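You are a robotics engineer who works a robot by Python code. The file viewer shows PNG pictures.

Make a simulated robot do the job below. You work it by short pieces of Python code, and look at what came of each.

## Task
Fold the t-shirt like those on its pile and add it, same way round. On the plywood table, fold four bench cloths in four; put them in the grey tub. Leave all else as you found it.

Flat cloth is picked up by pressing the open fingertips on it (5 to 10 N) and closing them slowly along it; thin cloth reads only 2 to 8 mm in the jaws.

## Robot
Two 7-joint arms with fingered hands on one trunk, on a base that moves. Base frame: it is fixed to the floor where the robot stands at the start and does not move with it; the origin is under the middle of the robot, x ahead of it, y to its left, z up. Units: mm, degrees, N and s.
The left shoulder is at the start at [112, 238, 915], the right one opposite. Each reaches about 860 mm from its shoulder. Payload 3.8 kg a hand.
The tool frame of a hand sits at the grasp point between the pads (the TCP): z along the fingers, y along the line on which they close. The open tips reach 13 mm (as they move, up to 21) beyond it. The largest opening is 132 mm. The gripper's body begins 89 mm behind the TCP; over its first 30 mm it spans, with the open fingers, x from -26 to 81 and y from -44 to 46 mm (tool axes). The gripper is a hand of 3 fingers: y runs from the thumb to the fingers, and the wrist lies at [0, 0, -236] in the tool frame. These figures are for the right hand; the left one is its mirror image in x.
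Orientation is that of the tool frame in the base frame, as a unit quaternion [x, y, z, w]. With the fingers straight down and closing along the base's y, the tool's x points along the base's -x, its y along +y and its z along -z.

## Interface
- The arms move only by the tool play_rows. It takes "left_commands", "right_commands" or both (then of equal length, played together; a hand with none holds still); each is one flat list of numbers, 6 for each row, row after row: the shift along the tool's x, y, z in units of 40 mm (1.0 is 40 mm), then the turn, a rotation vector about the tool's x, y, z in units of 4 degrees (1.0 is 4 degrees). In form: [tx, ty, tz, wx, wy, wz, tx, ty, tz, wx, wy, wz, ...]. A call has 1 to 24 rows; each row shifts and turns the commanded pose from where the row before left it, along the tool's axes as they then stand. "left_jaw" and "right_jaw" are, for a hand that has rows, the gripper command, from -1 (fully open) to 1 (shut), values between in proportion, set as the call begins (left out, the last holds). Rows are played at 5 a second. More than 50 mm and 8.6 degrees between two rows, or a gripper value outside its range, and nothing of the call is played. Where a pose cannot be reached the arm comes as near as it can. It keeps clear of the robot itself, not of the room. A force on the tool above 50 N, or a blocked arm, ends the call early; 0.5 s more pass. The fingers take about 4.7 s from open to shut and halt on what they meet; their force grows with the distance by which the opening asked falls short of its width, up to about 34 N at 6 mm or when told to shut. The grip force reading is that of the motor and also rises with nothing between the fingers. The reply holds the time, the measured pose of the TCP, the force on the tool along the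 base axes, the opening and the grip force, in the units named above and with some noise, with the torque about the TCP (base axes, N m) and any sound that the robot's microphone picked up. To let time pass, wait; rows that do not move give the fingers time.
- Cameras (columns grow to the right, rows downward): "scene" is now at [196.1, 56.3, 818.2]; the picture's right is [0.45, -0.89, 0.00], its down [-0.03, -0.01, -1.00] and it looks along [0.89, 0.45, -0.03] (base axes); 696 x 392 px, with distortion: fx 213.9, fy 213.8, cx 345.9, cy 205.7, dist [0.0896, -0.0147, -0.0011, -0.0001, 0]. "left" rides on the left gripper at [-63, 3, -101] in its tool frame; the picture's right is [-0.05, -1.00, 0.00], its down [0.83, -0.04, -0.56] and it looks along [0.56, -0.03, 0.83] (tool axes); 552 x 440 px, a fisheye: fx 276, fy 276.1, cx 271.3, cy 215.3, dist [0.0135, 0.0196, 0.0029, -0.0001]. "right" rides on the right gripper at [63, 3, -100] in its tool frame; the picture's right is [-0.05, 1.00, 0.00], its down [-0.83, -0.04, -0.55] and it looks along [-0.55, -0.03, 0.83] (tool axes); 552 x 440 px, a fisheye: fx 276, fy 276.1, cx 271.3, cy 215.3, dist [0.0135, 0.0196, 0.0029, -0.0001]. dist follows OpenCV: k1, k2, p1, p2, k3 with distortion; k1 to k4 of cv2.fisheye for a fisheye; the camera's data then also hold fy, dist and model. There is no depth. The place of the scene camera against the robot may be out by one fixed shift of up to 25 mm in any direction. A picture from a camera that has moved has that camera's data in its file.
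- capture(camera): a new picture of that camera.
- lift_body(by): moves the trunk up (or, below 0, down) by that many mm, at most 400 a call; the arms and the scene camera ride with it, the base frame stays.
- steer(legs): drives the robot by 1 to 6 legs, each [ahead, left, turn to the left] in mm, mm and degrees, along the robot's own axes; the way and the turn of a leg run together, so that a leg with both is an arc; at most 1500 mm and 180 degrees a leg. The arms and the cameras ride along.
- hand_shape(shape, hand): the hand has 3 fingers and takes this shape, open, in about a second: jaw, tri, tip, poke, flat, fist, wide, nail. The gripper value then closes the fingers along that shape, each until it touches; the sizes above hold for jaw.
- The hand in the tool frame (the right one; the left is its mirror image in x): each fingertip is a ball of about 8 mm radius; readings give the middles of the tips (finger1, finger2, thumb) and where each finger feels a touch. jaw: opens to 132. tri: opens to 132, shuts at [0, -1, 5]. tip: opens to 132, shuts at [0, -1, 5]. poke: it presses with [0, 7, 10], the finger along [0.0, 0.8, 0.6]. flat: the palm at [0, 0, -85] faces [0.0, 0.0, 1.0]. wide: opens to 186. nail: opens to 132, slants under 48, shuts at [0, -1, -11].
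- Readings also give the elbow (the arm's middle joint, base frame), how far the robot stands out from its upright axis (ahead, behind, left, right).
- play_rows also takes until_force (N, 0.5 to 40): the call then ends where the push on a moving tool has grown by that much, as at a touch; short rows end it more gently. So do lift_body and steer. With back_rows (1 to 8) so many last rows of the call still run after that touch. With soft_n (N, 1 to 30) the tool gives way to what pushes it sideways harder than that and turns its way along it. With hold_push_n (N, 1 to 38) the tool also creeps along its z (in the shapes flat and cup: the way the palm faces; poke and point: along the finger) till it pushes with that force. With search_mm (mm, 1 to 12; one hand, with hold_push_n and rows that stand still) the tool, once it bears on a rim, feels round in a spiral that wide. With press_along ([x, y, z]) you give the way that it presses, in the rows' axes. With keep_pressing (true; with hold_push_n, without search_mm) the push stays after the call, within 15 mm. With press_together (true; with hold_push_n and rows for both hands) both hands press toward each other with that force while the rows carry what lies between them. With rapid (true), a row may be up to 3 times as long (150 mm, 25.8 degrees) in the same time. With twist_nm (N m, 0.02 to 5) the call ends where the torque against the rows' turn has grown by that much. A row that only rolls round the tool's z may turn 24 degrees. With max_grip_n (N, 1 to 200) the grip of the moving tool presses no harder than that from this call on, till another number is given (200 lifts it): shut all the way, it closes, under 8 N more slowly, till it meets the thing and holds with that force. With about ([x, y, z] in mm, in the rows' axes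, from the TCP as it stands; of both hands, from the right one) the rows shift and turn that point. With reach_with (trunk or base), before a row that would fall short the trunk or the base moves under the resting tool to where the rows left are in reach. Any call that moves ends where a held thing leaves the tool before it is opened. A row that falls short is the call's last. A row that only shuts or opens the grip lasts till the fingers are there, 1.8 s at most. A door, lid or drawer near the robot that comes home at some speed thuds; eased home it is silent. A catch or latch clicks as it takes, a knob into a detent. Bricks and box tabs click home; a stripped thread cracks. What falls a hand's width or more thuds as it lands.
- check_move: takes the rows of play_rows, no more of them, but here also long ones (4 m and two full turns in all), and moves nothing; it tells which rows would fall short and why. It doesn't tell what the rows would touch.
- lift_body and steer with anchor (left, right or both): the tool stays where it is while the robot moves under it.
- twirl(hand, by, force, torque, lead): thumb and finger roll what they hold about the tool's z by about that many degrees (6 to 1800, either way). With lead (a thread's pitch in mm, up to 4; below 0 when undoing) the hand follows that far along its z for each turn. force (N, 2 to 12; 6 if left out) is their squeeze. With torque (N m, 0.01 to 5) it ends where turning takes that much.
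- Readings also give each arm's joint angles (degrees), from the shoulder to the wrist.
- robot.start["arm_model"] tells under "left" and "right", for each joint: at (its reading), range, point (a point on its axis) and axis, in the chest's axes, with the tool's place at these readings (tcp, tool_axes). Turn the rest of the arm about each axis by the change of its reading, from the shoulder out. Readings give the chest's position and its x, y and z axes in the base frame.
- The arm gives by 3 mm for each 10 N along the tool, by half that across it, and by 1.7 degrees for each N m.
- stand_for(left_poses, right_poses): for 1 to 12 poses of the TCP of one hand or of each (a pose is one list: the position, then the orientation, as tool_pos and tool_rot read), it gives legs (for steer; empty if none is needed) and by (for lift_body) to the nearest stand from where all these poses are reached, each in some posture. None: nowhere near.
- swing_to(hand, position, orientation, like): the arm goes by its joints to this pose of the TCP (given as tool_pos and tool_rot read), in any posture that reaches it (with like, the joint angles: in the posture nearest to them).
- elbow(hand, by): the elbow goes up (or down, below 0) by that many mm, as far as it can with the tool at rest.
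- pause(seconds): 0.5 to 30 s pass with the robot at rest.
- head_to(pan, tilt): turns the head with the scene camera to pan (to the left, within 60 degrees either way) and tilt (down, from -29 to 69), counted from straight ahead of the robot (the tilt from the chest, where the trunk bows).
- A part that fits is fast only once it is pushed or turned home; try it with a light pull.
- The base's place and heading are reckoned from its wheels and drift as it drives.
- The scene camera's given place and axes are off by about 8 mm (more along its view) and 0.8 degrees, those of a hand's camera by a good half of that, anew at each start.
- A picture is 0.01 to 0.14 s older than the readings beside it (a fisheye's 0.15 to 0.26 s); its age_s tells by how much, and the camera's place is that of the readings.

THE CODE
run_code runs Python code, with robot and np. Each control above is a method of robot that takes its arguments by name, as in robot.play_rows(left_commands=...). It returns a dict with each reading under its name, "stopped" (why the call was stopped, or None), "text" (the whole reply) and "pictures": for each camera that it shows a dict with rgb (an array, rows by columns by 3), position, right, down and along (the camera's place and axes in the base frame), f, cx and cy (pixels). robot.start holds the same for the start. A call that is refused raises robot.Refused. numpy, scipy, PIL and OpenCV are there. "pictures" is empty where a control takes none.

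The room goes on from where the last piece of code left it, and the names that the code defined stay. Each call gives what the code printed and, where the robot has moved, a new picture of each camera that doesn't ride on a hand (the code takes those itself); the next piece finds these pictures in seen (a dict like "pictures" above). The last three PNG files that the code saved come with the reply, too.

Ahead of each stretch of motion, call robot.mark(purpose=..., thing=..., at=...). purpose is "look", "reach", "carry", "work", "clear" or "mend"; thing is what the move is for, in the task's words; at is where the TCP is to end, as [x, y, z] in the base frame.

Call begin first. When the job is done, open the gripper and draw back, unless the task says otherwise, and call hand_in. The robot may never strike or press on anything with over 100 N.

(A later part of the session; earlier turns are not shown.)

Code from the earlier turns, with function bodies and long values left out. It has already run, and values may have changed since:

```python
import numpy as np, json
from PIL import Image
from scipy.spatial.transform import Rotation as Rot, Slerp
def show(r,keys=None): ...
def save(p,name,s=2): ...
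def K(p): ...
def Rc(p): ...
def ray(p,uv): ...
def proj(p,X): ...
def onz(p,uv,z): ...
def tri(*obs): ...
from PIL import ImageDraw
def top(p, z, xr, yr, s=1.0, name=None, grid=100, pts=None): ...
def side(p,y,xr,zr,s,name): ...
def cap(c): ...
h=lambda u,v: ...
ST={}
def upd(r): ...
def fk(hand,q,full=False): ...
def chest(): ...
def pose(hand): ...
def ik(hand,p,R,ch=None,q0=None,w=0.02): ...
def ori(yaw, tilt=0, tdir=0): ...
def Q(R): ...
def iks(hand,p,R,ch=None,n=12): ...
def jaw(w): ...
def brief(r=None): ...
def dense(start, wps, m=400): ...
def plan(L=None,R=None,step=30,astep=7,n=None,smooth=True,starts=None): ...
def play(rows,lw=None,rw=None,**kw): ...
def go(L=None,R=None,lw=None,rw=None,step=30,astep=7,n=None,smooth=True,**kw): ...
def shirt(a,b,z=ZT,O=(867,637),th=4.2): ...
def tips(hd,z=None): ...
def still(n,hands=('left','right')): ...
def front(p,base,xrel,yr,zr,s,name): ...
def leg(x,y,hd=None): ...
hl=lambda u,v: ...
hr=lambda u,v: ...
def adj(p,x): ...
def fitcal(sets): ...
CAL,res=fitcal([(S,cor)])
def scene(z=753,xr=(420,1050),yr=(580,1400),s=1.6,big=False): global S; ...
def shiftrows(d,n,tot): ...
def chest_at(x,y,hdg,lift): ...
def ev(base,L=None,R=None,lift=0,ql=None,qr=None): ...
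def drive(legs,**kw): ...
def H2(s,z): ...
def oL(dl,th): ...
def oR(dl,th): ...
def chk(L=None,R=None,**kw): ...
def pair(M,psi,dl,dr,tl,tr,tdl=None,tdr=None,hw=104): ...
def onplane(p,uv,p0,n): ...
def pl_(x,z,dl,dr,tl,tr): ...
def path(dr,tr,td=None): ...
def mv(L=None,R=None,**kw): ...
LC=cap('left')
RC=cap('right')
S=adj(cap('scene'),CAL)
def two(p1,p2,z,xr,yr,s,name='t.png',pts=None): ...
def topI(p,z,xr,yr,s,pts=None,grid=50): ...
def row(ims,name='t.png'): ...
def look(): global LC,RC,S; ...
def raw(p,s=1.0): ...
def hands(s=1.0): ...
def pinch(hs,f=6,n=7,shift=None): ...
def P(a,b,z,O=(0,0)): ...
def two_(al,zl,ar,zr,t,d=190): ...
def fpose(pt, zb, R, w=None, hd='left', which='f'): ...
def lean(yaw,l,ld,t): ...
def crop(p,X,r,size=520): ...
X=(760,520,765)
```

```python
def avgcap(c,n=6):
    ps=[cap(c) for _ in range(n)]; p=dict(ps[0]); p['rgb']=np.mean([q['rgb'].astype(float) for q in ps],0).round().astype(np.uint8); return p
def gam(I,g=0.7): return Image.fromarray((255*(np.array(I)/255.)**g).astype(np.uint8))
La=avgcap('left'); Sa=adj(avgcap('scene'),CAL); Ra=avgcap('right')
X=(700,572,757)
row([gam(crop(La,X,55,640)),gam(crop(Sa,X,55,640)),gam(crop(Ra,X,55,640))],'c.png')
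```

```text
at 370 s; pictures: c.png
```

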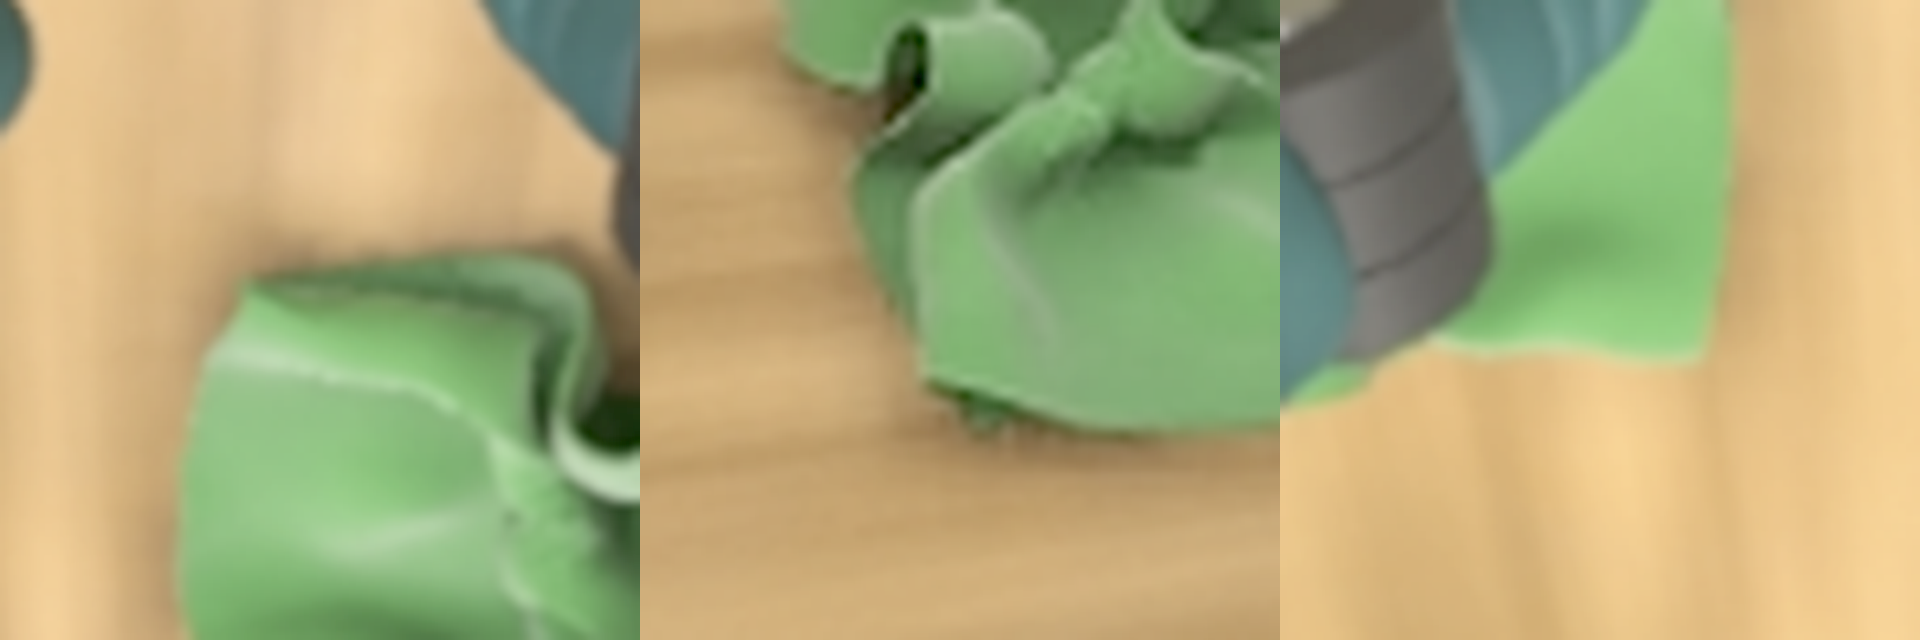

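```python
print('leg foot',onz(RC,(1112/1.3-552,95/1.3),0).round(), 'wheel',onz(RC,(1190/1.3-552,140/1.3),100).round(),onz(RC,(1190/1.3-552,140/1.3),0).round())
print('black corner',tri((RC,(843/1.3-552,197/1.3)),(S,(612/1.5,238/1.5))))
print('FR',onz(RC,(855/1.3-552,224/1.3),752).round(),onz(RC,(855/1.3-552,224/1.3),765).round())
print('FL',onz(S,(494/1.5,274/1.5),752).round())
for base,lf in(((218,611,4.7),0),((260,580,4),0),((280,580,4),0),((280,560,0),0),((218,611,4.7),-80),((250,590,-6),0)):
    ev(base,L=((812,592,764),ori(200,6,290)),R=((835,458,764),ori(170,6,90)),lift=lf,ql=ST['left_joint angles'],qr=ST['right_joint angles'])
X=(830,465,760)
row([gam(crop(La,X,60,640)),gam(crop(Sa,X,60,640)),gam(crop(Ra,X,60,640))],'c.png')
```

```text
leg foot [[558. 412.   0.]] wheel [[358. 501. 100.]] [[325. 519.  -0.]]
black corner (array([829.4, 420.2, 785.6]), [array([-3.2,  3.2]), array([1.1, 1.7])])
FR [[845. 455. 752.]] [[835. 449. 765.]]
FL [[817. 600. 752.]]
(218, 611, 4.7) 0:  l wrist[584, -44] [85, -6, -82, 11, -86, 64, 47] e28.3 r wrist[600, -228] [72, 28, -66, 34, 83, -72, -148] e0.1
(260, 580, 4) 0:  l wrist[545, -3] [85, 8, -93, 37, -80, 62, 59] e0.0 r wrist[563, -186] [70, 33, -68, 55, 80, -72, -132] e0.0
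(280, 580, 4) 0:  l wrist[525, -1] [85, 13, -95, 49, -83, 60, 67] e0.0 r wrist[543, -185] [68, 36, -68, 63, 79, -72, -128] e0.0
(280, 560, 0) 0:  l wrist[524, 55] [85, 23, -96, 59, -84, 58, 72] e0.0 r wrist[555, -127] [72, 27, -69, 55, 79, -73, -130] e0.0
(218, 611, 4.7) -80:  l wrist[584, -44] [109, 16, -90, 47, -81, 69, 68] e0.0 r wrist[600, -228] [86, 50, -61, 71, 82, -82, -128] e0.0
(250, 590, -6) 0:  l wrist[548, 83] [84, 24, -95, 53, -82, 59, 71] e0.0 r wrist[598, -95] [80, 6, -67, 12, 84, -71, -158] e1.5
at 370 s; pictures: c.png
```

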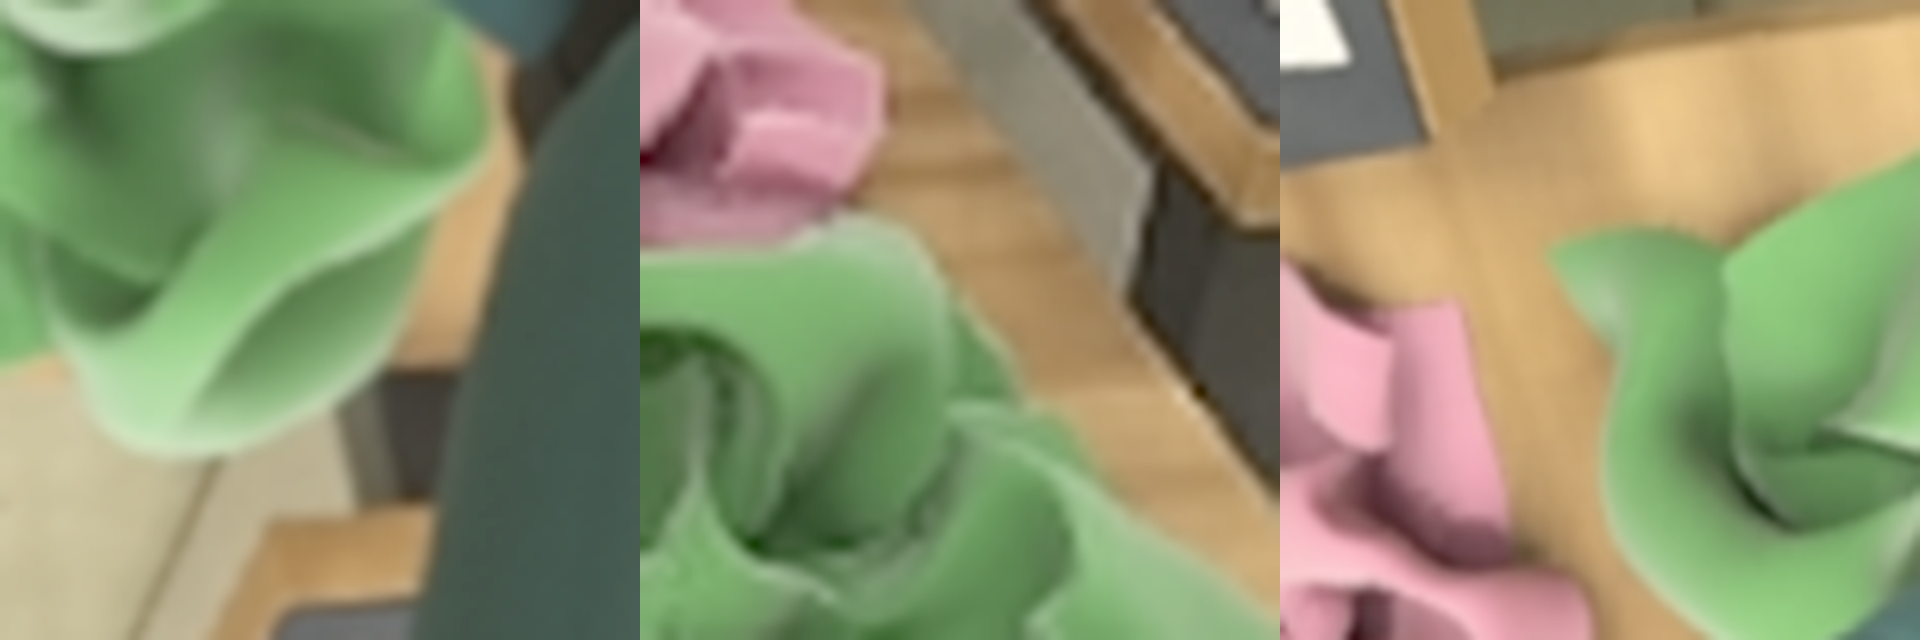

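```python
robot.mark(purpose='reach',thing='green bench cloth, near right corner',at=[708,444,764])
mv(R=[((700,440,830),ori(195)),((706,444,790),ori(195))],rw=26,step=25)
look(); row([raw(RC,1.4),topI(RC,750,(640,790),(380,530),4,pts=tips('right'),grid=25)],'h.png'); print(np.round(tips('right')))
```

```text
6 rows: every row is in reach
t 371.9 stopped None base [218.2, 611.0, 4.7] trunk [-481.0, 0.0]
  left [670.9, 718.2, 879.6] F [0.1, 0.5, 0.8] w 29.8 g 0.0 q [97, 40, -96, 92, -84, 68, 70]
  right [706.7, 445.1, 794.9] F [-0.8, -0.9, 0.2] w 26.6 g 0.0 q [66, 51, -70, 91, 75, -78, -137]
  left_touch [[-16.4, 2.9, 13.5], None, None]
[[690. 428. 790.]
 [684. 451. 790.]
 [728. 451. 792.]]
at 372 s; pictures: scene, h.png
```

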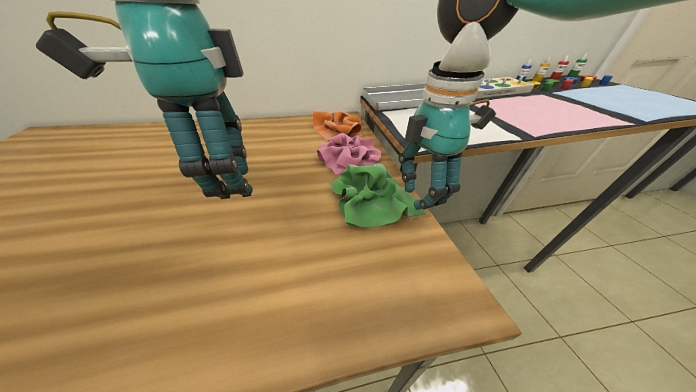

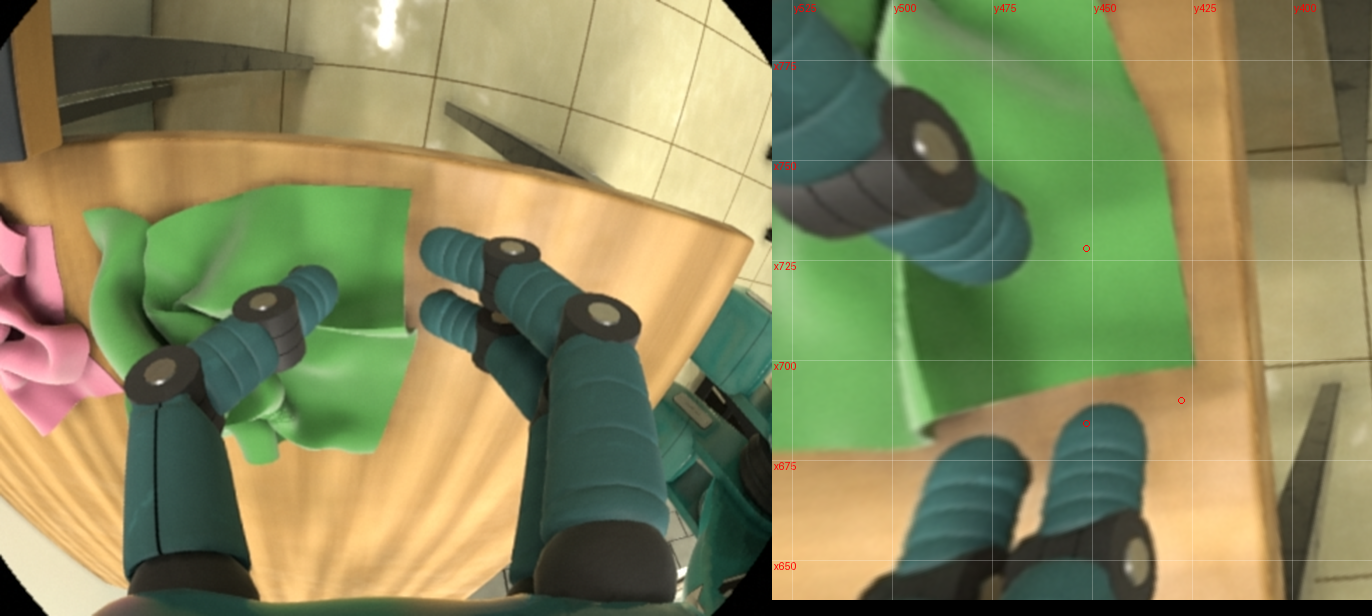

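```python
go(R=[((708.5,441.5,767),ori(195))],step=14); brief()
robot.mark(purpose='work',thing='green bench cloth: pinch the corner',at=[708,441,764])
pinch(('right',),f=6)
look(); row([raw(RC,1.4),crop(S,(720,470,770),110,616)],'h.png')
```

```text
t 372.9 stopped None base [218.2, 611.0, 4.7] trunk [-481.0, 0.0]
  left [670.9, 718.1, 879.6] F [0.2, 0.6, 0.9] w 29.8 g 0.0 q [97, 40, -96, 93, -84, 68, 70]
  right [709.3, 441.2, 766.5] F [-0.4, -0.7, -0.1] w 26.6 g 0.0 q [64, 49, -71, 88, 73, -75, -139]
  left_touch [[-16.4, 2.9, 13.5], None, None]
touch [('right', 762.4, 7.2)]
t 377.3 stopped None base [218.2, 611.0, 4.7] trunk [-481.0, 0.0]
  left [670.6, 718.2, 879.6] F [0.0, 0.5, 0.8] w 29.8 g 0.0 q [97, 40, -96, 92, -84, 68, 70]
  right [710.2, 441.4, 762.3] F [-0.2, -1.0, 5.9] w 0.0 g 34.0 q [63, 49, -71, 87, 72, -75, -139]
  left_touch [[-16.4, 2.9, 13.5], None, None]
  right_touch [[11.8, 20.1, 13.7], None, None]
at 377 s; pictures: scene, h.png
```

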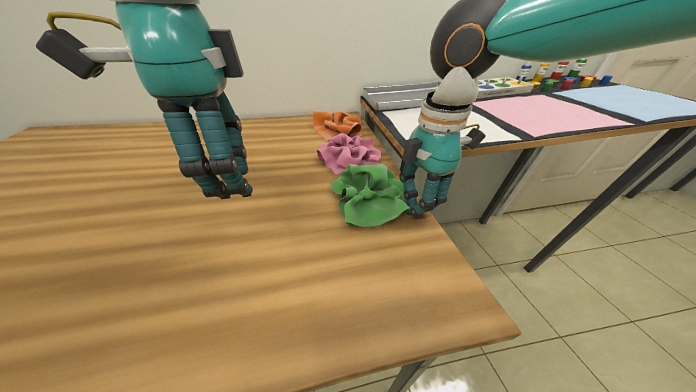

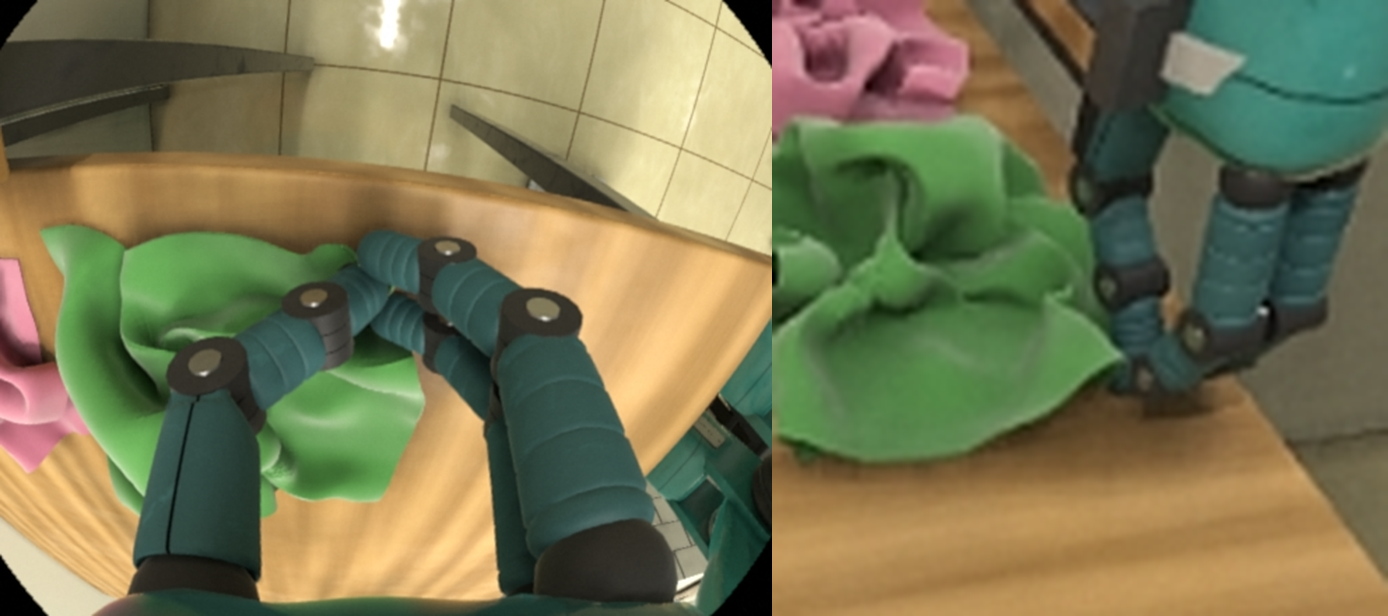

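```python
robot.mark(purpose='carry',thing='green bench cloth: lift it to hang free',at=[700,560,1060])
mv(R=[((710,455,820),ori(197)),((710,490,900),ori(200))],step=22)
look(); row([raw(RC,1.2),raw(S,1.35)],'h.png')
```

```text
7 rows: every row is in reach
t 379.8 stopped None base [218.2, 611.0, 4.7] trunk [-481.0, 0.0]
  left [670.9, 718.1, 879.8] F [0.2, 0.5, 0.8] w 29.8 g 0.0 q [97, 40, -96, 93, -84, 68, 70]
  right [709.6, 490.1, 896.0] F [-0.6, -0.5, -0.1] w 0.0 g 34.1 q [75, 50, -66, 94, 82, -89, -137]
  left_touch [[-16.4, 2.9, 13.5], None, None]
  right_touch [[11.8, 20.1, 13.7], None, None]
at 380 s; pictures: scene, h.png
```

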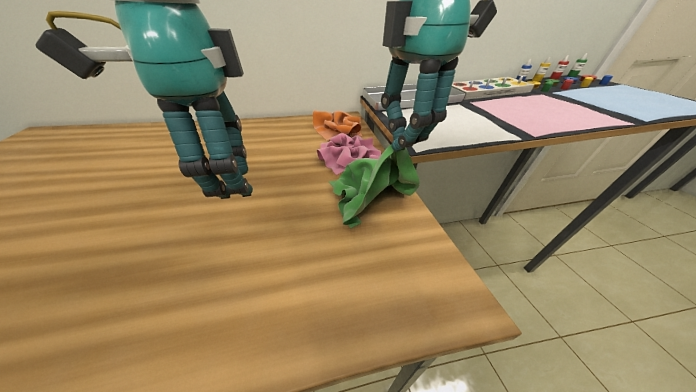

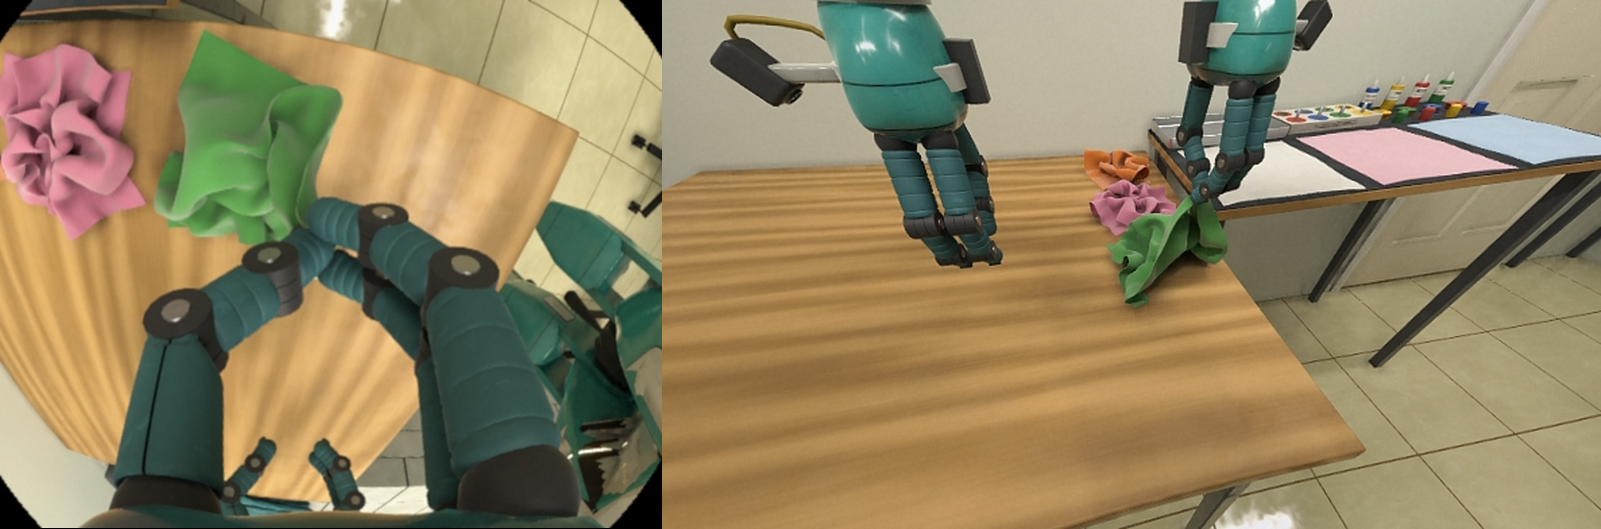

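```python
mv(R=[((705,540,990),ori(205,10,20)),((700,590,1075),ori(215,20,30))],L=[((665,780,880),ori(180)),((660,840,880),ori(175))],step=30)
r=upd(robot.head_to(pan=0,tilt=30))
look(); row([raw(S,1.5)],'s.png'); row([raw(LC,1.3),raw(RC,1.3)],'h.png')
```

```text
7 rows: every row is in reach
t 382.3 stopped None base [218.2, 611.0, 4.7] trunk [-481.0, 0.0]
  left [659.8, 840.0, 879.7] F [0.0, 0.6, 0.8] w 29.8 g 0.1 q [93, 58, -97, 101, -86, 66, 51]
  right [698.8, 589.6, 1076.0] F [-0.8, -0.7, -0.4] w 0.0 g 34.1 q [90, 49, -57, 108, 82, -91, -134]
  left_touch [[-16.4, 2.9, 13.5], None, None]
  right_touch [[11.8, 20.1, 13.7], None, None]
at 385 s; pictures: scene, s.png, h.png
```

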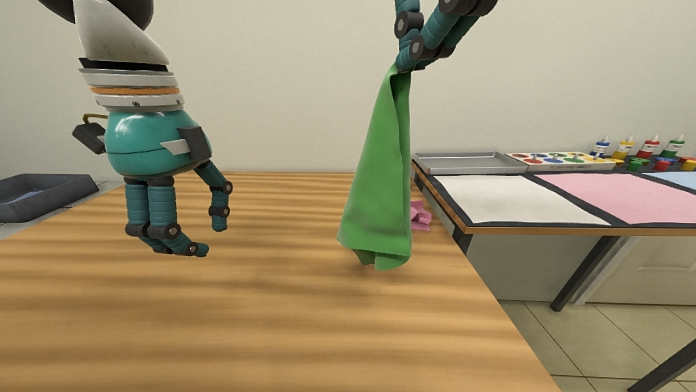

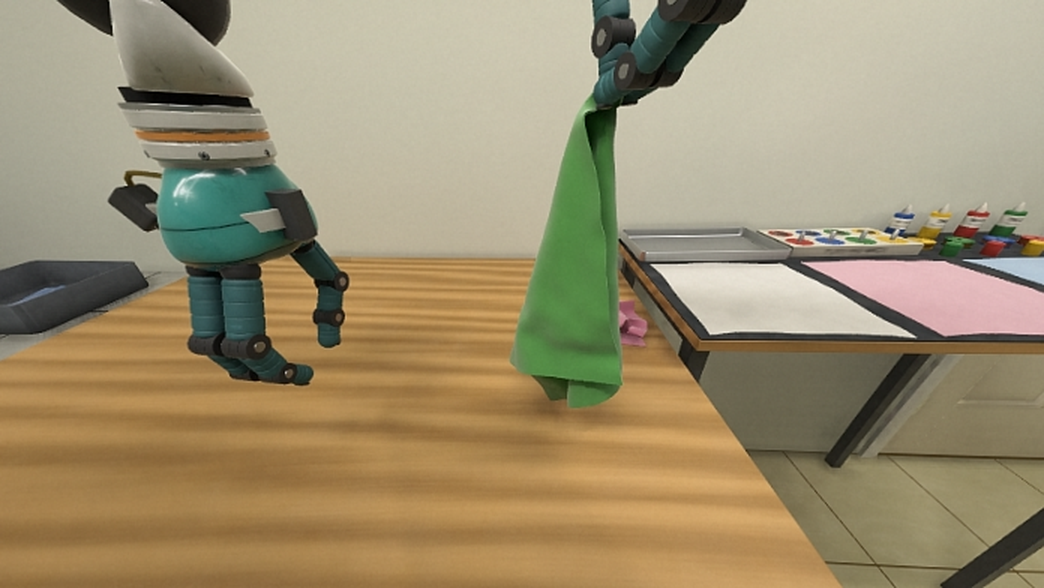

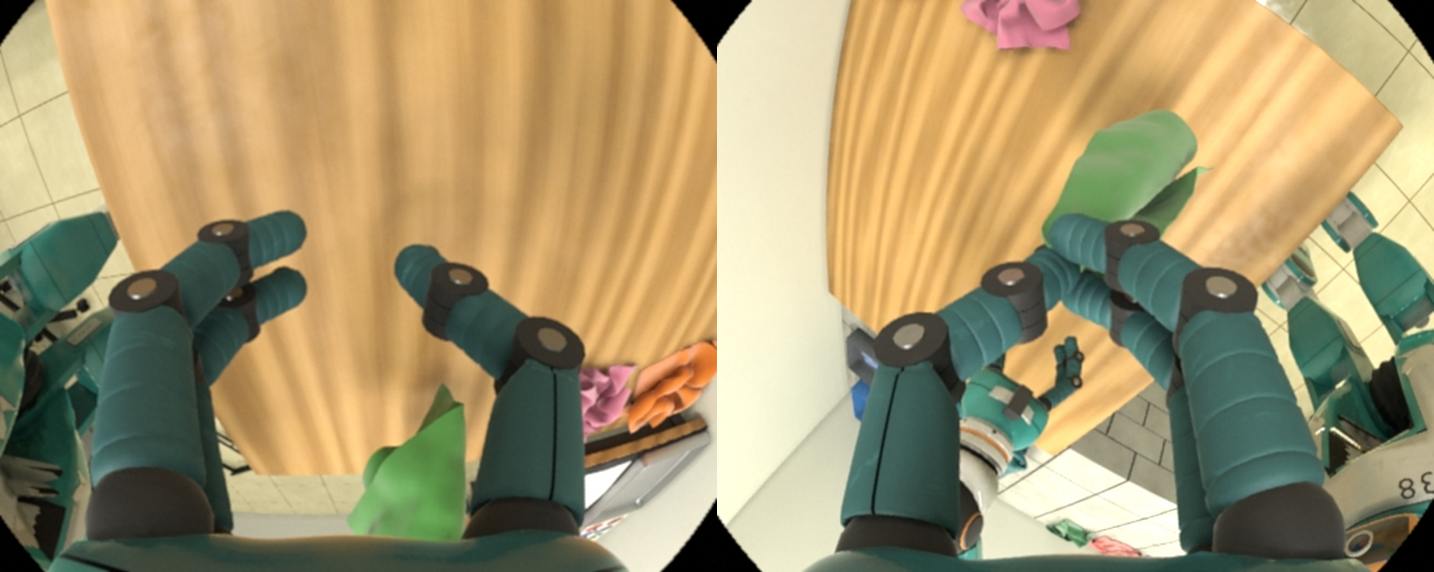

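```python
La=avgcap('left'); Sa=adj(avgcap('scene'),CAL); Ra=avgcap('right')
print('NL',tri((Ra,(1212/1.3-552,168/1.3)),(Sa,(621/1.5,385/1.5)),(La,(348/1.3,522/1.3))))
print('NL2',tri((Ra,(1212/1.3-552,168/1.3)),(Sa,(621/1.5,385/1.5))))
print('tail',tri((Sa,(552/1.5,401/1.5)),(La,(444/1.3,384/1.3))))
print('lobe',tri((Sa,(511/1.5,362/1.5)),(La,(464/1.3,404/1.3))))
X=(690,580,850)
row([gam(crop(La,X,110,640)),gam(crop(Sa,X,110,640)),gam(crop(Ra,X,110,640))],'c.png')
```

```text
NL (array([648.6, 569. , 868.1]), [array([3.8, 0.7]), array([-1.2, -3.7]), array([ 0.2, -2.8])])
NL2 (array([650. , 569.5, 862.2]), [array([ 2.4, -1.2]), array([-2.4, -1. ])])
tail (array([746. , 615.8, 743.7]), [array([ 0.7, -2. ]), array([-2.1, -2. ])])
lobe (array([742.7, 668.2, 808.1]), [array([ 0.9, -2.4]), array([-3., -3.])])
at 387 s; pictures: c.png
```

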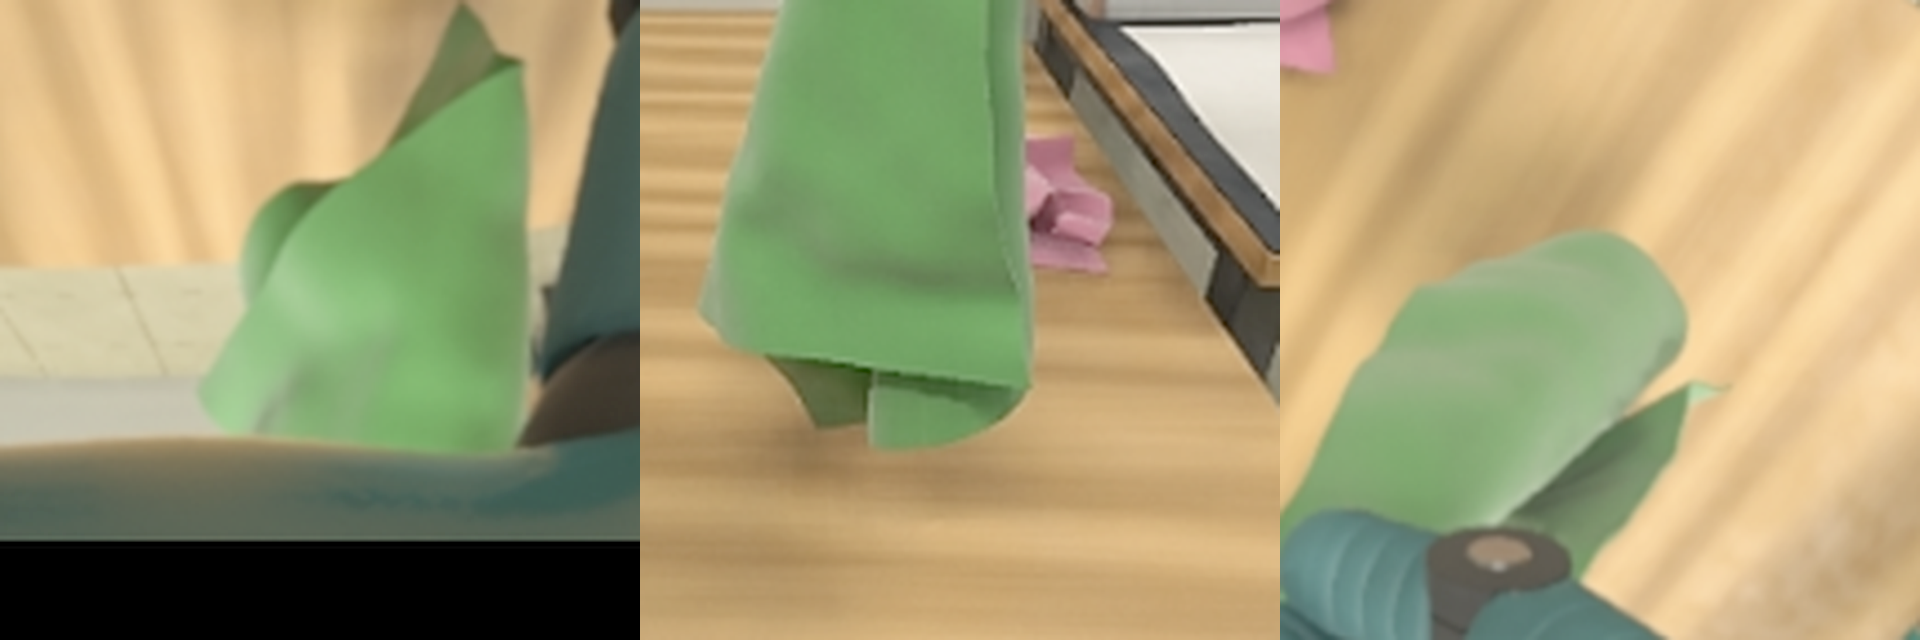

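```python
def side(hd,tilt):
    # left hand: fingers point to heading hd, tilt from vertical, camera below, closing horizontally
    return ori(hd+270,tilt,hd)
b=tuple(ST['robot x, y, heading']); ql=ST['left_joint angles']; qr=ST['right_joint angles']
for rot in(-60,-80,-100):
    G=np.array([720,610,1075.]); Rz=Rot.from_euler('z',rot,degrees=True)
    c=G+Rz.apply([-50,-21,-210]); hd=240+rot-180
    print(rot,c.round(),hd)
    ev(b,L=(c,side(hd,70)),R=(G,ori(215+rot,20,30+rot)),ql=ql,qr=qr)
    ev(b,L=(c,side(hd,55)),R=(G,ori(215+rot,20,30+rot/2)),ql=ql,qr=qr)
```

```text
-60 [677. 643. 865.] 0
(218.2, 611.0, 4.7) 0:  l wrist[239, 12] [68, 31, -73, 115, -164, 89, 172] e122.5 r wrist[434, 4] [99, 33, -64, 89, 77, -107, -77] e0.0
(218.2, 611.0, 4.7) 0:  l wrist[267, 10] [63, 29, -71, 114, -164, 91, 172] e56.3 r wrist[420, -35] [94, 38, -59, 97, 75, -101, -75] e0.0
-80 [691. 656. 865.] -20
(218.2, 611.0, 4.7) 0:  l wrist[273, 98] [-3, -23, -9, 113, -164, 44, 49] e13.0 r wrist[453, 24] [100, 28, -65, 81, 78, -112, -61] e0.0
(218.2, 611.0, 4.7) 0:  l wrist[299, 87] [69, 42, -82, 117, -164, 65, 172] e31.2 r wrist[422, -22] [94, 36, -58, 95, 73, -105, -56] e0.0
-100 [708. 663. 865.] -40
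(218.2, 611.0, 4.7) 0:  l wrist[335, 168] [73, 50, -103, 110, -36, -38, 28] e0.0 r wrist[479, 36] [102, 25, -66, 71, 81, -115, -46] e0.0
(218.2, 611.0, 4.7) 0:  l wrist[355, 148] [39, 38, -47, 111, -150, 48, 114] e0.0 r wrist[427, -8] [94, 33, -58, 92, 72, -109, -37] e0.0
at 387 s; pictures: none, as the robot has not moved
```

```python
rot=-115
G=np.array([720,590,1075.]); Rz=Rot.from_euler('z',rot,degrees=True); c=G+Rz.apply([-50,-21,-210]); print(c)
for hd,t in((-55,45),(-55,60),(-55,70),(-70,50),(-70,65),(-45,50),(-45,65)):
    ev(b,L=(c,side(hd,t)),ql=ql,qr=qr)
for t,td in((20,-85),(15,-40),(20,-30),(12,-20)):
    ev(b,R=(G,ori(100,t,td)),ql=ql,qr=qr)
Rw=[((710,590,1075),ori(160,19,-10)),(G,ori(100,17,-40))]
d=np.array([np.cos(np.radians(-55)),np.sin(np.radians(-55)),0])
for t in(45,60,70):
    Rl=side(-55,t); chk(L=[(c-90*Rl[:,2],Rl),(c,Rl)])
chk(R=Rw)
```

```text
[722.09844956 644.19037285 865.        ]
(218.2, 611.0, 4.7) 0:  l wrist[421, 136] [65, 45, -70, 100, -119, 37, 103] e0.0
(218.2, 611.0, 4.7) 0:  l wrist[402, 168] [48, 44, -57, 101, -123, 27, 90] e0.0
(218.2, 611.0, 4.7) 0:  l wrist[393, 183] [68, 50, -92, 99, -64, -13, 47] e0.0
(218.2, 611.0, 4.7) 0:  l wrist[457, 166] [71, 47, -80, 92, -77, 25, 57] e0.0
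(218.2, 611.0, 4.7) 0:  l wrist[448, 198] [52, 44, -61, 88, -65, 27, 30] e0.0
(218.2, 611.0, 4.7) 0:  l wrist[388, 130] [51, 40, -57, 106, -140, 46, 114] e0.0
(218.2, 611.0, 4.7) 0:  l wrist[367, 155] [32, 32, -41, 105, -143, 35, 95] e0.0
(218.2, 611.0, 4.7) 0:  r wrist[498, 19] [104, 27, -70, 68, 87, -115, -34] e0.0
(218.2, 611.0, 4.7) 0:  r wrist[455, -19] [96, 34, -60, 86, 79, -110, -27] e0.0
(218.2, 611.0, 4.7) 0:  r wrist[432, -16] [93, 33, -57, 92, 72, -112, -24] e0.0
(218.2, 611.0, 4.7) 0:  r wrist[454, -42] [95, 37, -58, 89, 81, -106, -26] e0.0
12 rows: every row is in reach
14 rows: every row is in reach
15 rows: every row is in reach
17 rows: every row is in reach
at 387 s; pictures: scene
```

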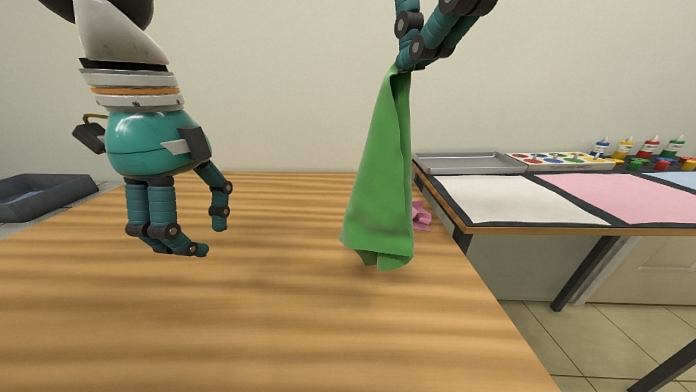

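```python
robot.mark(purpose='reach',thing='green bench cloth, second corner',at=[722,644,868])
Rl=side(-55,55); pre=c-110*Rl[:,2]+np.array([-12,17,-30]); print(pre)
mv(R=Rw,L=[((657,800,890),side(-75,28)),(pre,Rl)],lw=36,step=30,astep=7)
robot.pause(seconds=0.6)
look(); row([raw(S,1.5)],'s.png'); row([raw(LC,1.3),raw(RC,1.3)],'h.png')
```

```text
[658.41535542 735.00148073 898.093408  ]
17 rows: every row is in reach
t 390.7 stopped None base [218.2, 611.0, 4.7] trunk [-481.0, 0.0]
  left [658.2, 734.2, 898.7] F [0.4, 0.8, 0.7] w 34.7 g 0.0 q [62, 70, -78, 120, -128, 16, 112]
  right [720.6, 589.1, 1074.6] F [-0.4, -0.7, 0.2] w 0.0 g 33.9 q [106, 38, -74, 88, 88, -101, -23]
  left_touch [[-16.4, 2.9, 13.5], None, None]
  right_touch [[11.8, 20.1, 13.7], None, None]
at 393 s; pictures: scene, s.png, h.png
```

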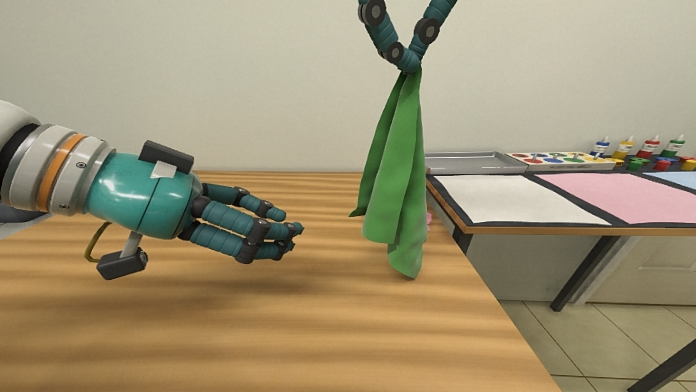

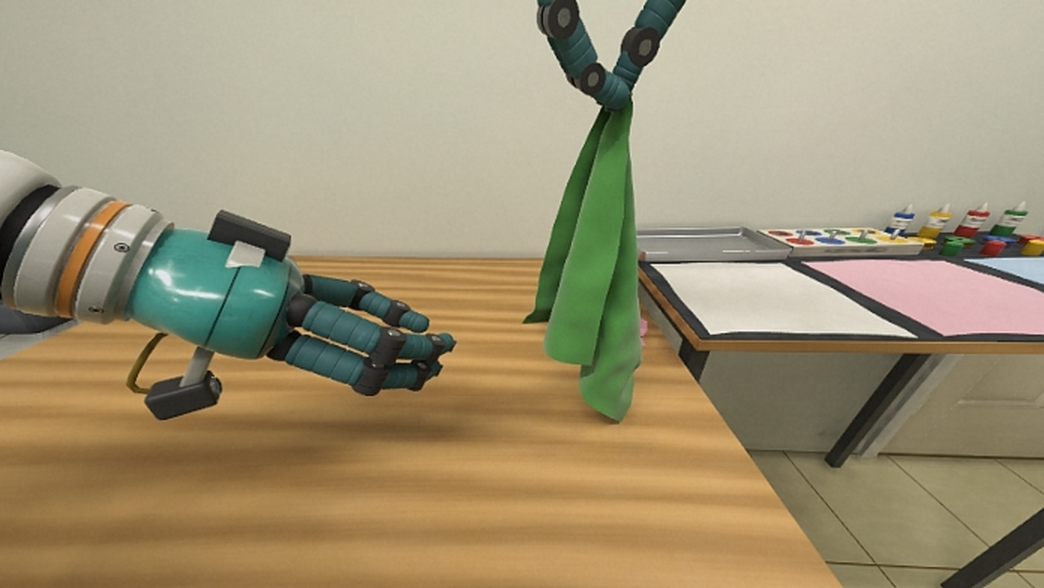

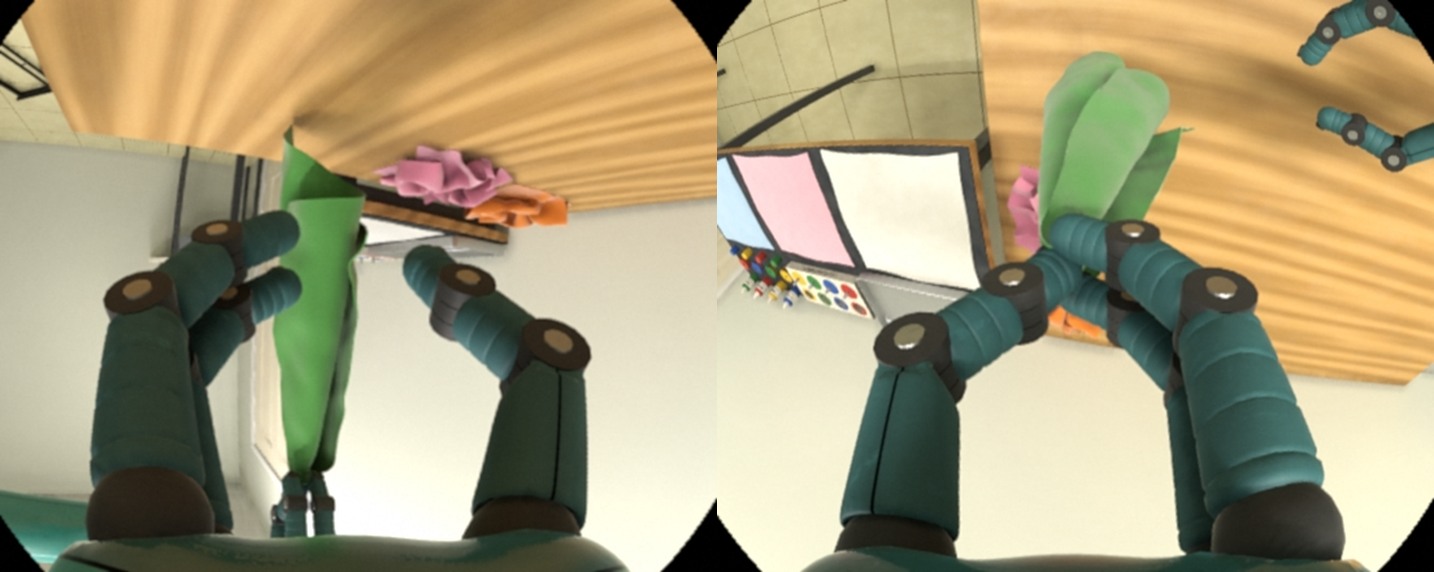

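```python
La=avgcap('left',4); Sa=adj(avgcap('scene',4),CAL); Ra=avgcap('right',4)
X,e=tri((Ra,(1194/1.3-552,129/1.3)),(Sa,(523/1.5,322/1.5))); print(X,e)
def cropm(p,X,r,size=640,pts=()):
    u,v=proj(p,X)[0]; d=np.linalg.norm(np.array(X)-p['position']); k=r*p['f']/d
    x0,y0,x1,y1=int(u-k),int(v-k),int(u+k),int(v+k)
    I=gam(Image.fromarray(p['rgb']).crop((x0,y0,x1,y1)).resize((size,size),Image.LANCZOS),0.8); D=ImageDraw.Draw(I)
    for q in pts:
        a,b_=proj(p,q)[0]; a=(a+.5-x0)*size/(x1-x0); b_=(b_+.5-y0)*size/(y1-y0); D.ellipse([a-4,b_-4,a+4,b_+4],outline=(255,0,0))
    return I,(lambda a,b_:(p,(x0+a*(x1-x0)/size-.5,y0+b_*(y1-y0)/size-.5)))
def three(X,r,pts=None):
    global uL,uS,uR
    pts=[X] if pts is None else pts
    (a,uL),(b_,uS0),(c_,uR0)=[cropm(p,X,r,640,pts) for p in (La,Sa,Ra)]
    uS=lambda a,b:uS0(a-640,b); uR=lambda a,b:uR0(a-1280,b)
    row([a,b_,c_],'c.png')
three(X,70)
```

```text
[738.8 652.2 862. ] [array([2.7, 1. ]), array([1.8, 0.4])]
at 393 s; pictures: c.png
```

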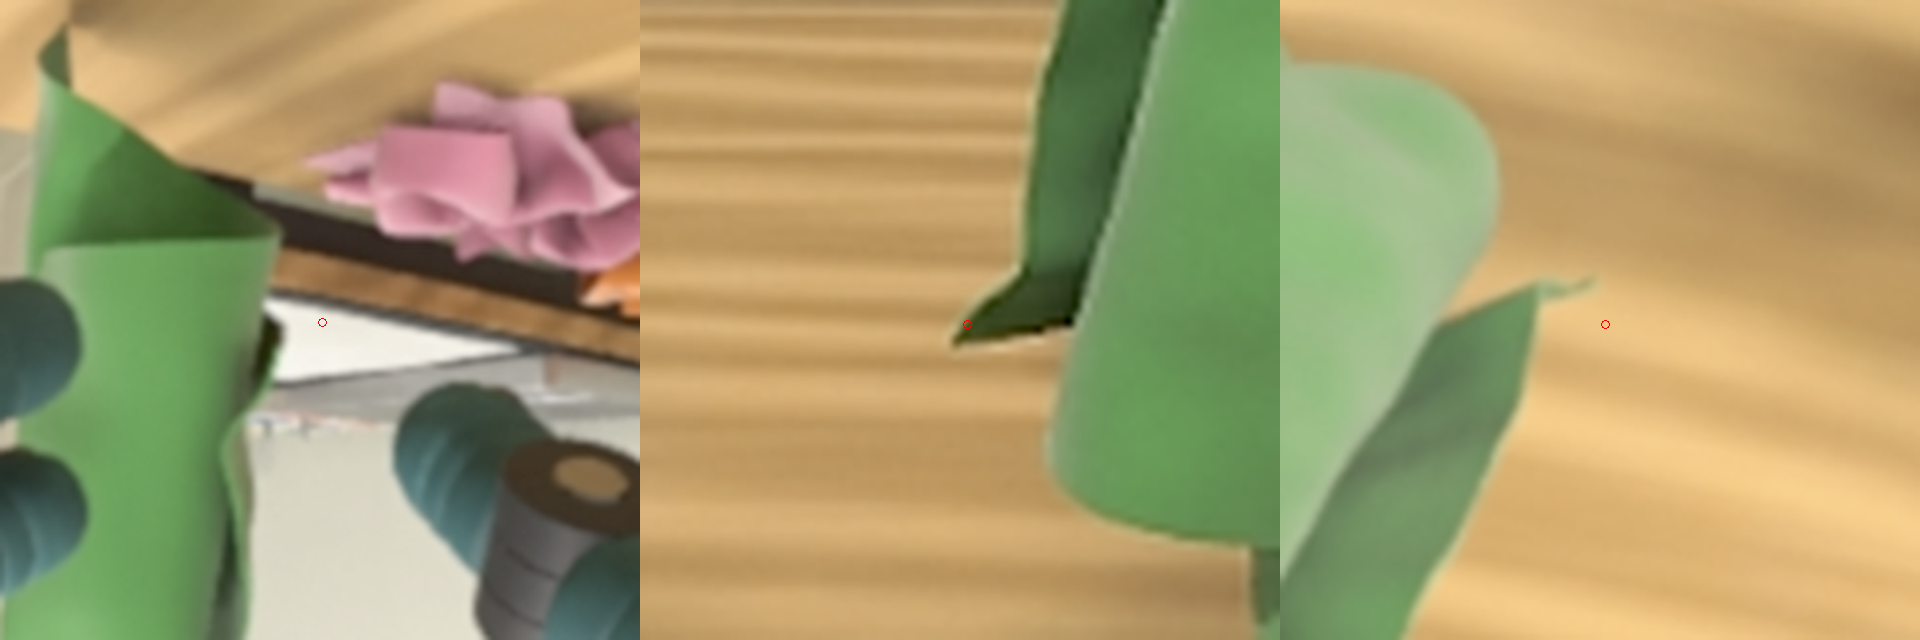

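```python
tip,e=tri(uL(283,340),uS(950,347),uR(1597,280)); print(tip,e)
print('tip LS',tri(uL(283,340),uS(950,347)))
print('kink',tri(uL(225,440),uS(1022,270)), tri(uL(225,440),uS(1022,270),uR(1537,283)))
print('lobe',tri(uS(1050,460),uR(1498,190)), tri(uS(1050,460),uL(200,240)))
p,R=pose('left'); print('tip in tool',R.T@(tip-p))
```

```text
[728.2 651.4 865.3] [array([-0.5, -2.4]), array([ 2.5, -1.1]), array([3.8, 0.5])]
tip LS (array([724.6, 655.4, 867. ]), [array([-0.9, -1.5]), array([-0.2, -0.9])])
kink (array([721.7, 640.8, 887.8]), [array([-0.7, -1.2]), array([-0.2, -0.7])]) (array([725.1, 636.8, 886.6]), [array([-0.1, -2.1]), array([ 2.4, -1.1]), array([3.8, 0.3])])
lobe (array([723.1, 629.5, 837.5]), [array([2.2, 0.4]), array([3.1, 1.1])]) (array([717.7, 633.4, 843.4]), [array([-0.1, -0.6]), array([-0.6, -0.9])])
tip in tool [ 34.76423943 -10.69203961 107.46407747]
at 393 s; pictures: none, as the robot has not moved
```

```python
pp=np.array([726.5,641,872.]); Rl=side(-58,58); T=pp-5*Rl[:,2]
mv(L=[(T-60*Rl[:,2]+np.array([0,0,-8]),Rl),(T-28*Rl[:,2],Rl)],lw=28,step=20)
La=avgcap('left',3); Sa=adj(avgcap('scene',3),CAL); Ra=avgcap('right',3); three(pp,60,[pp,tip])
```

```text
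5 rows: every row is in reach
t 394.7 stopped None base [218.2, 611.0, 4.7] trunk [-481.0, 0.0]
  left [712.1, 665.4, 888.8] F [0.2, 1.1, 1.1] w 28.2 g 0.1 q [67, 56, -80, 106, -123, 15, 106]
  right [720.6, 589.2, 1075.1] F [-0.1, -0.6, -0.1] w 0.0 g 33.6 q [106, 38, -74, 88, 88, -101, -23]
  left_touch [[-16.4, 2.9, 13.5], None, None]
  right_touch [[11.8, 20.1, 13.7], None, None]
at 395 s; pictures: scene, c.png
```

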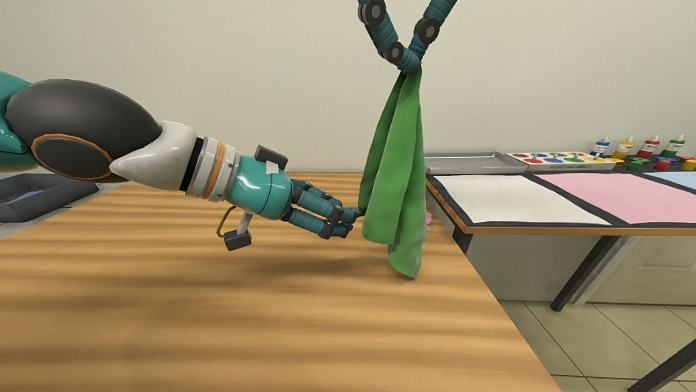

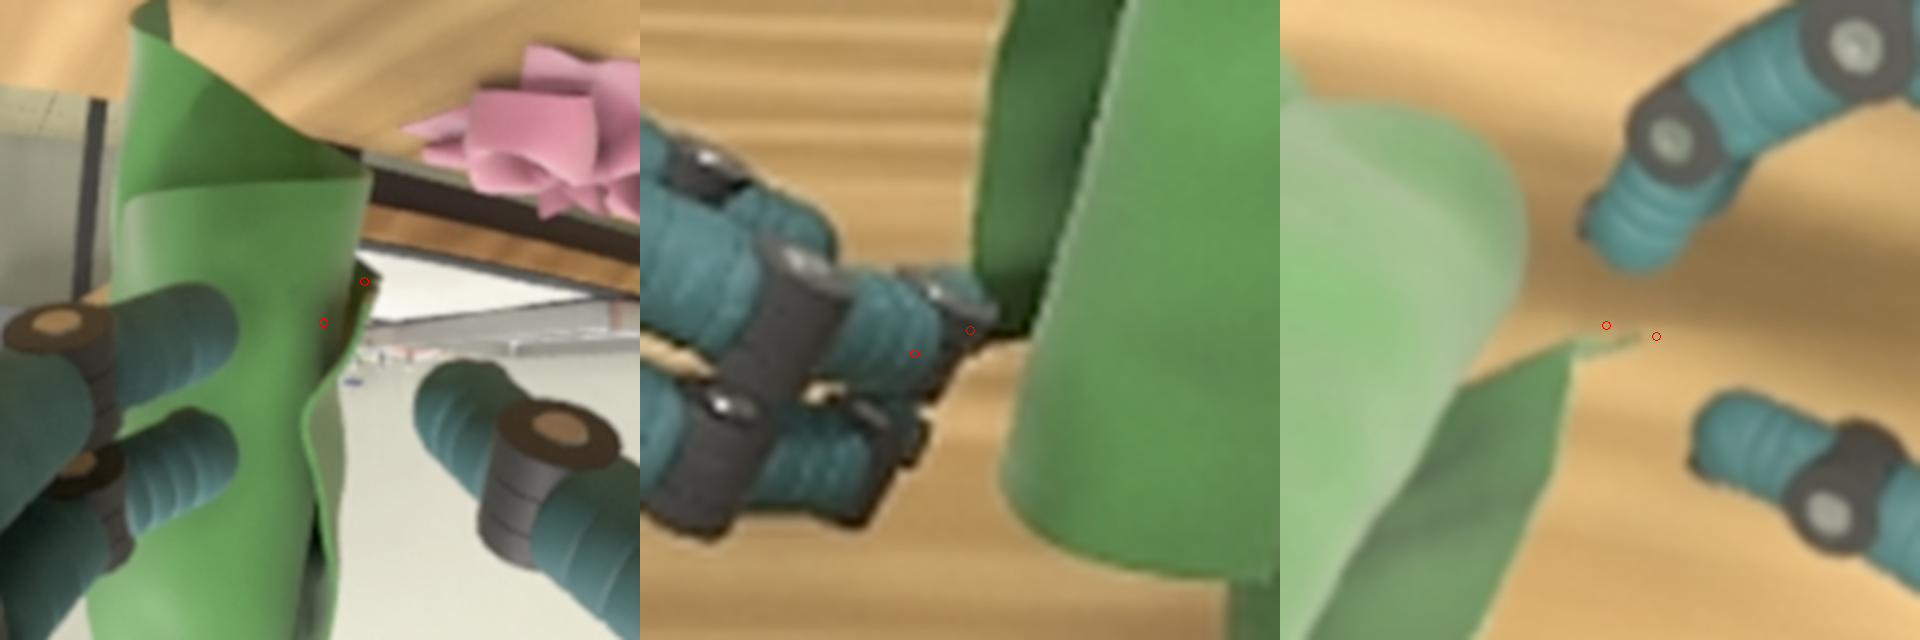

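```python
T2=T-3*Rl[:,1]+np.array([1,-2,5])
mv(L=[(T2,Rl)],step=12)
robot.mark(purpose='work',thing='green bench cloth: grip the second corner',at=T2.round().tolist())
play(still(6,('left',)),lw=0); brief()
La=avgcap('left',3); Sa=adj(avgcap('scene',3),CAL); Ra=avgcap('right',3); three(pp,60,[pp,tip])
```

```text
3 rows: every row is in reach
t 395.9 stopped None base [218.2, 611.1, 4.7] trunk [-481.0, 0.0]
  left [728.1, 644.0, 880.5] F [0.3, 0.6, 0.8] w 28.2 g 0.1 q [69, 51, -82, 101, -123, 14, 107]
  right [720.5, 589.2, 1075.1] F [-0.6, -0.8, 0.0] w 0.0 g 34.8 q [106, 38, -74, 88, 88, -101, -23]
  left_touch [[-16.4, 2.9, 13.5], None, None]
  right_touch [[11.8, 20.1, 13.7], None, None]
t 399.3 stopped None base [218.2, 611.1, 4.7] trunk [-481.0, 0.0]
  left [727.8, 643.9, 879.8] F [0.7, 1.3, 1.0] w 0.0 g 33.6 q [69, 51, -82, 101, -123, 14, 108]
  right [720.6, 589.2, 1074.9] F [-0.3, -0.8, -0.6] w 0.0 g 34.7 q [106, 38, -74, 88, 88, -101, -23]
  left_touch [[-16.4, 2.9, 13.5], None, None]
  right_touch [[11.8, 20.1, 13.7], None, None]
at 399 s; pictures: scene, c.png
```

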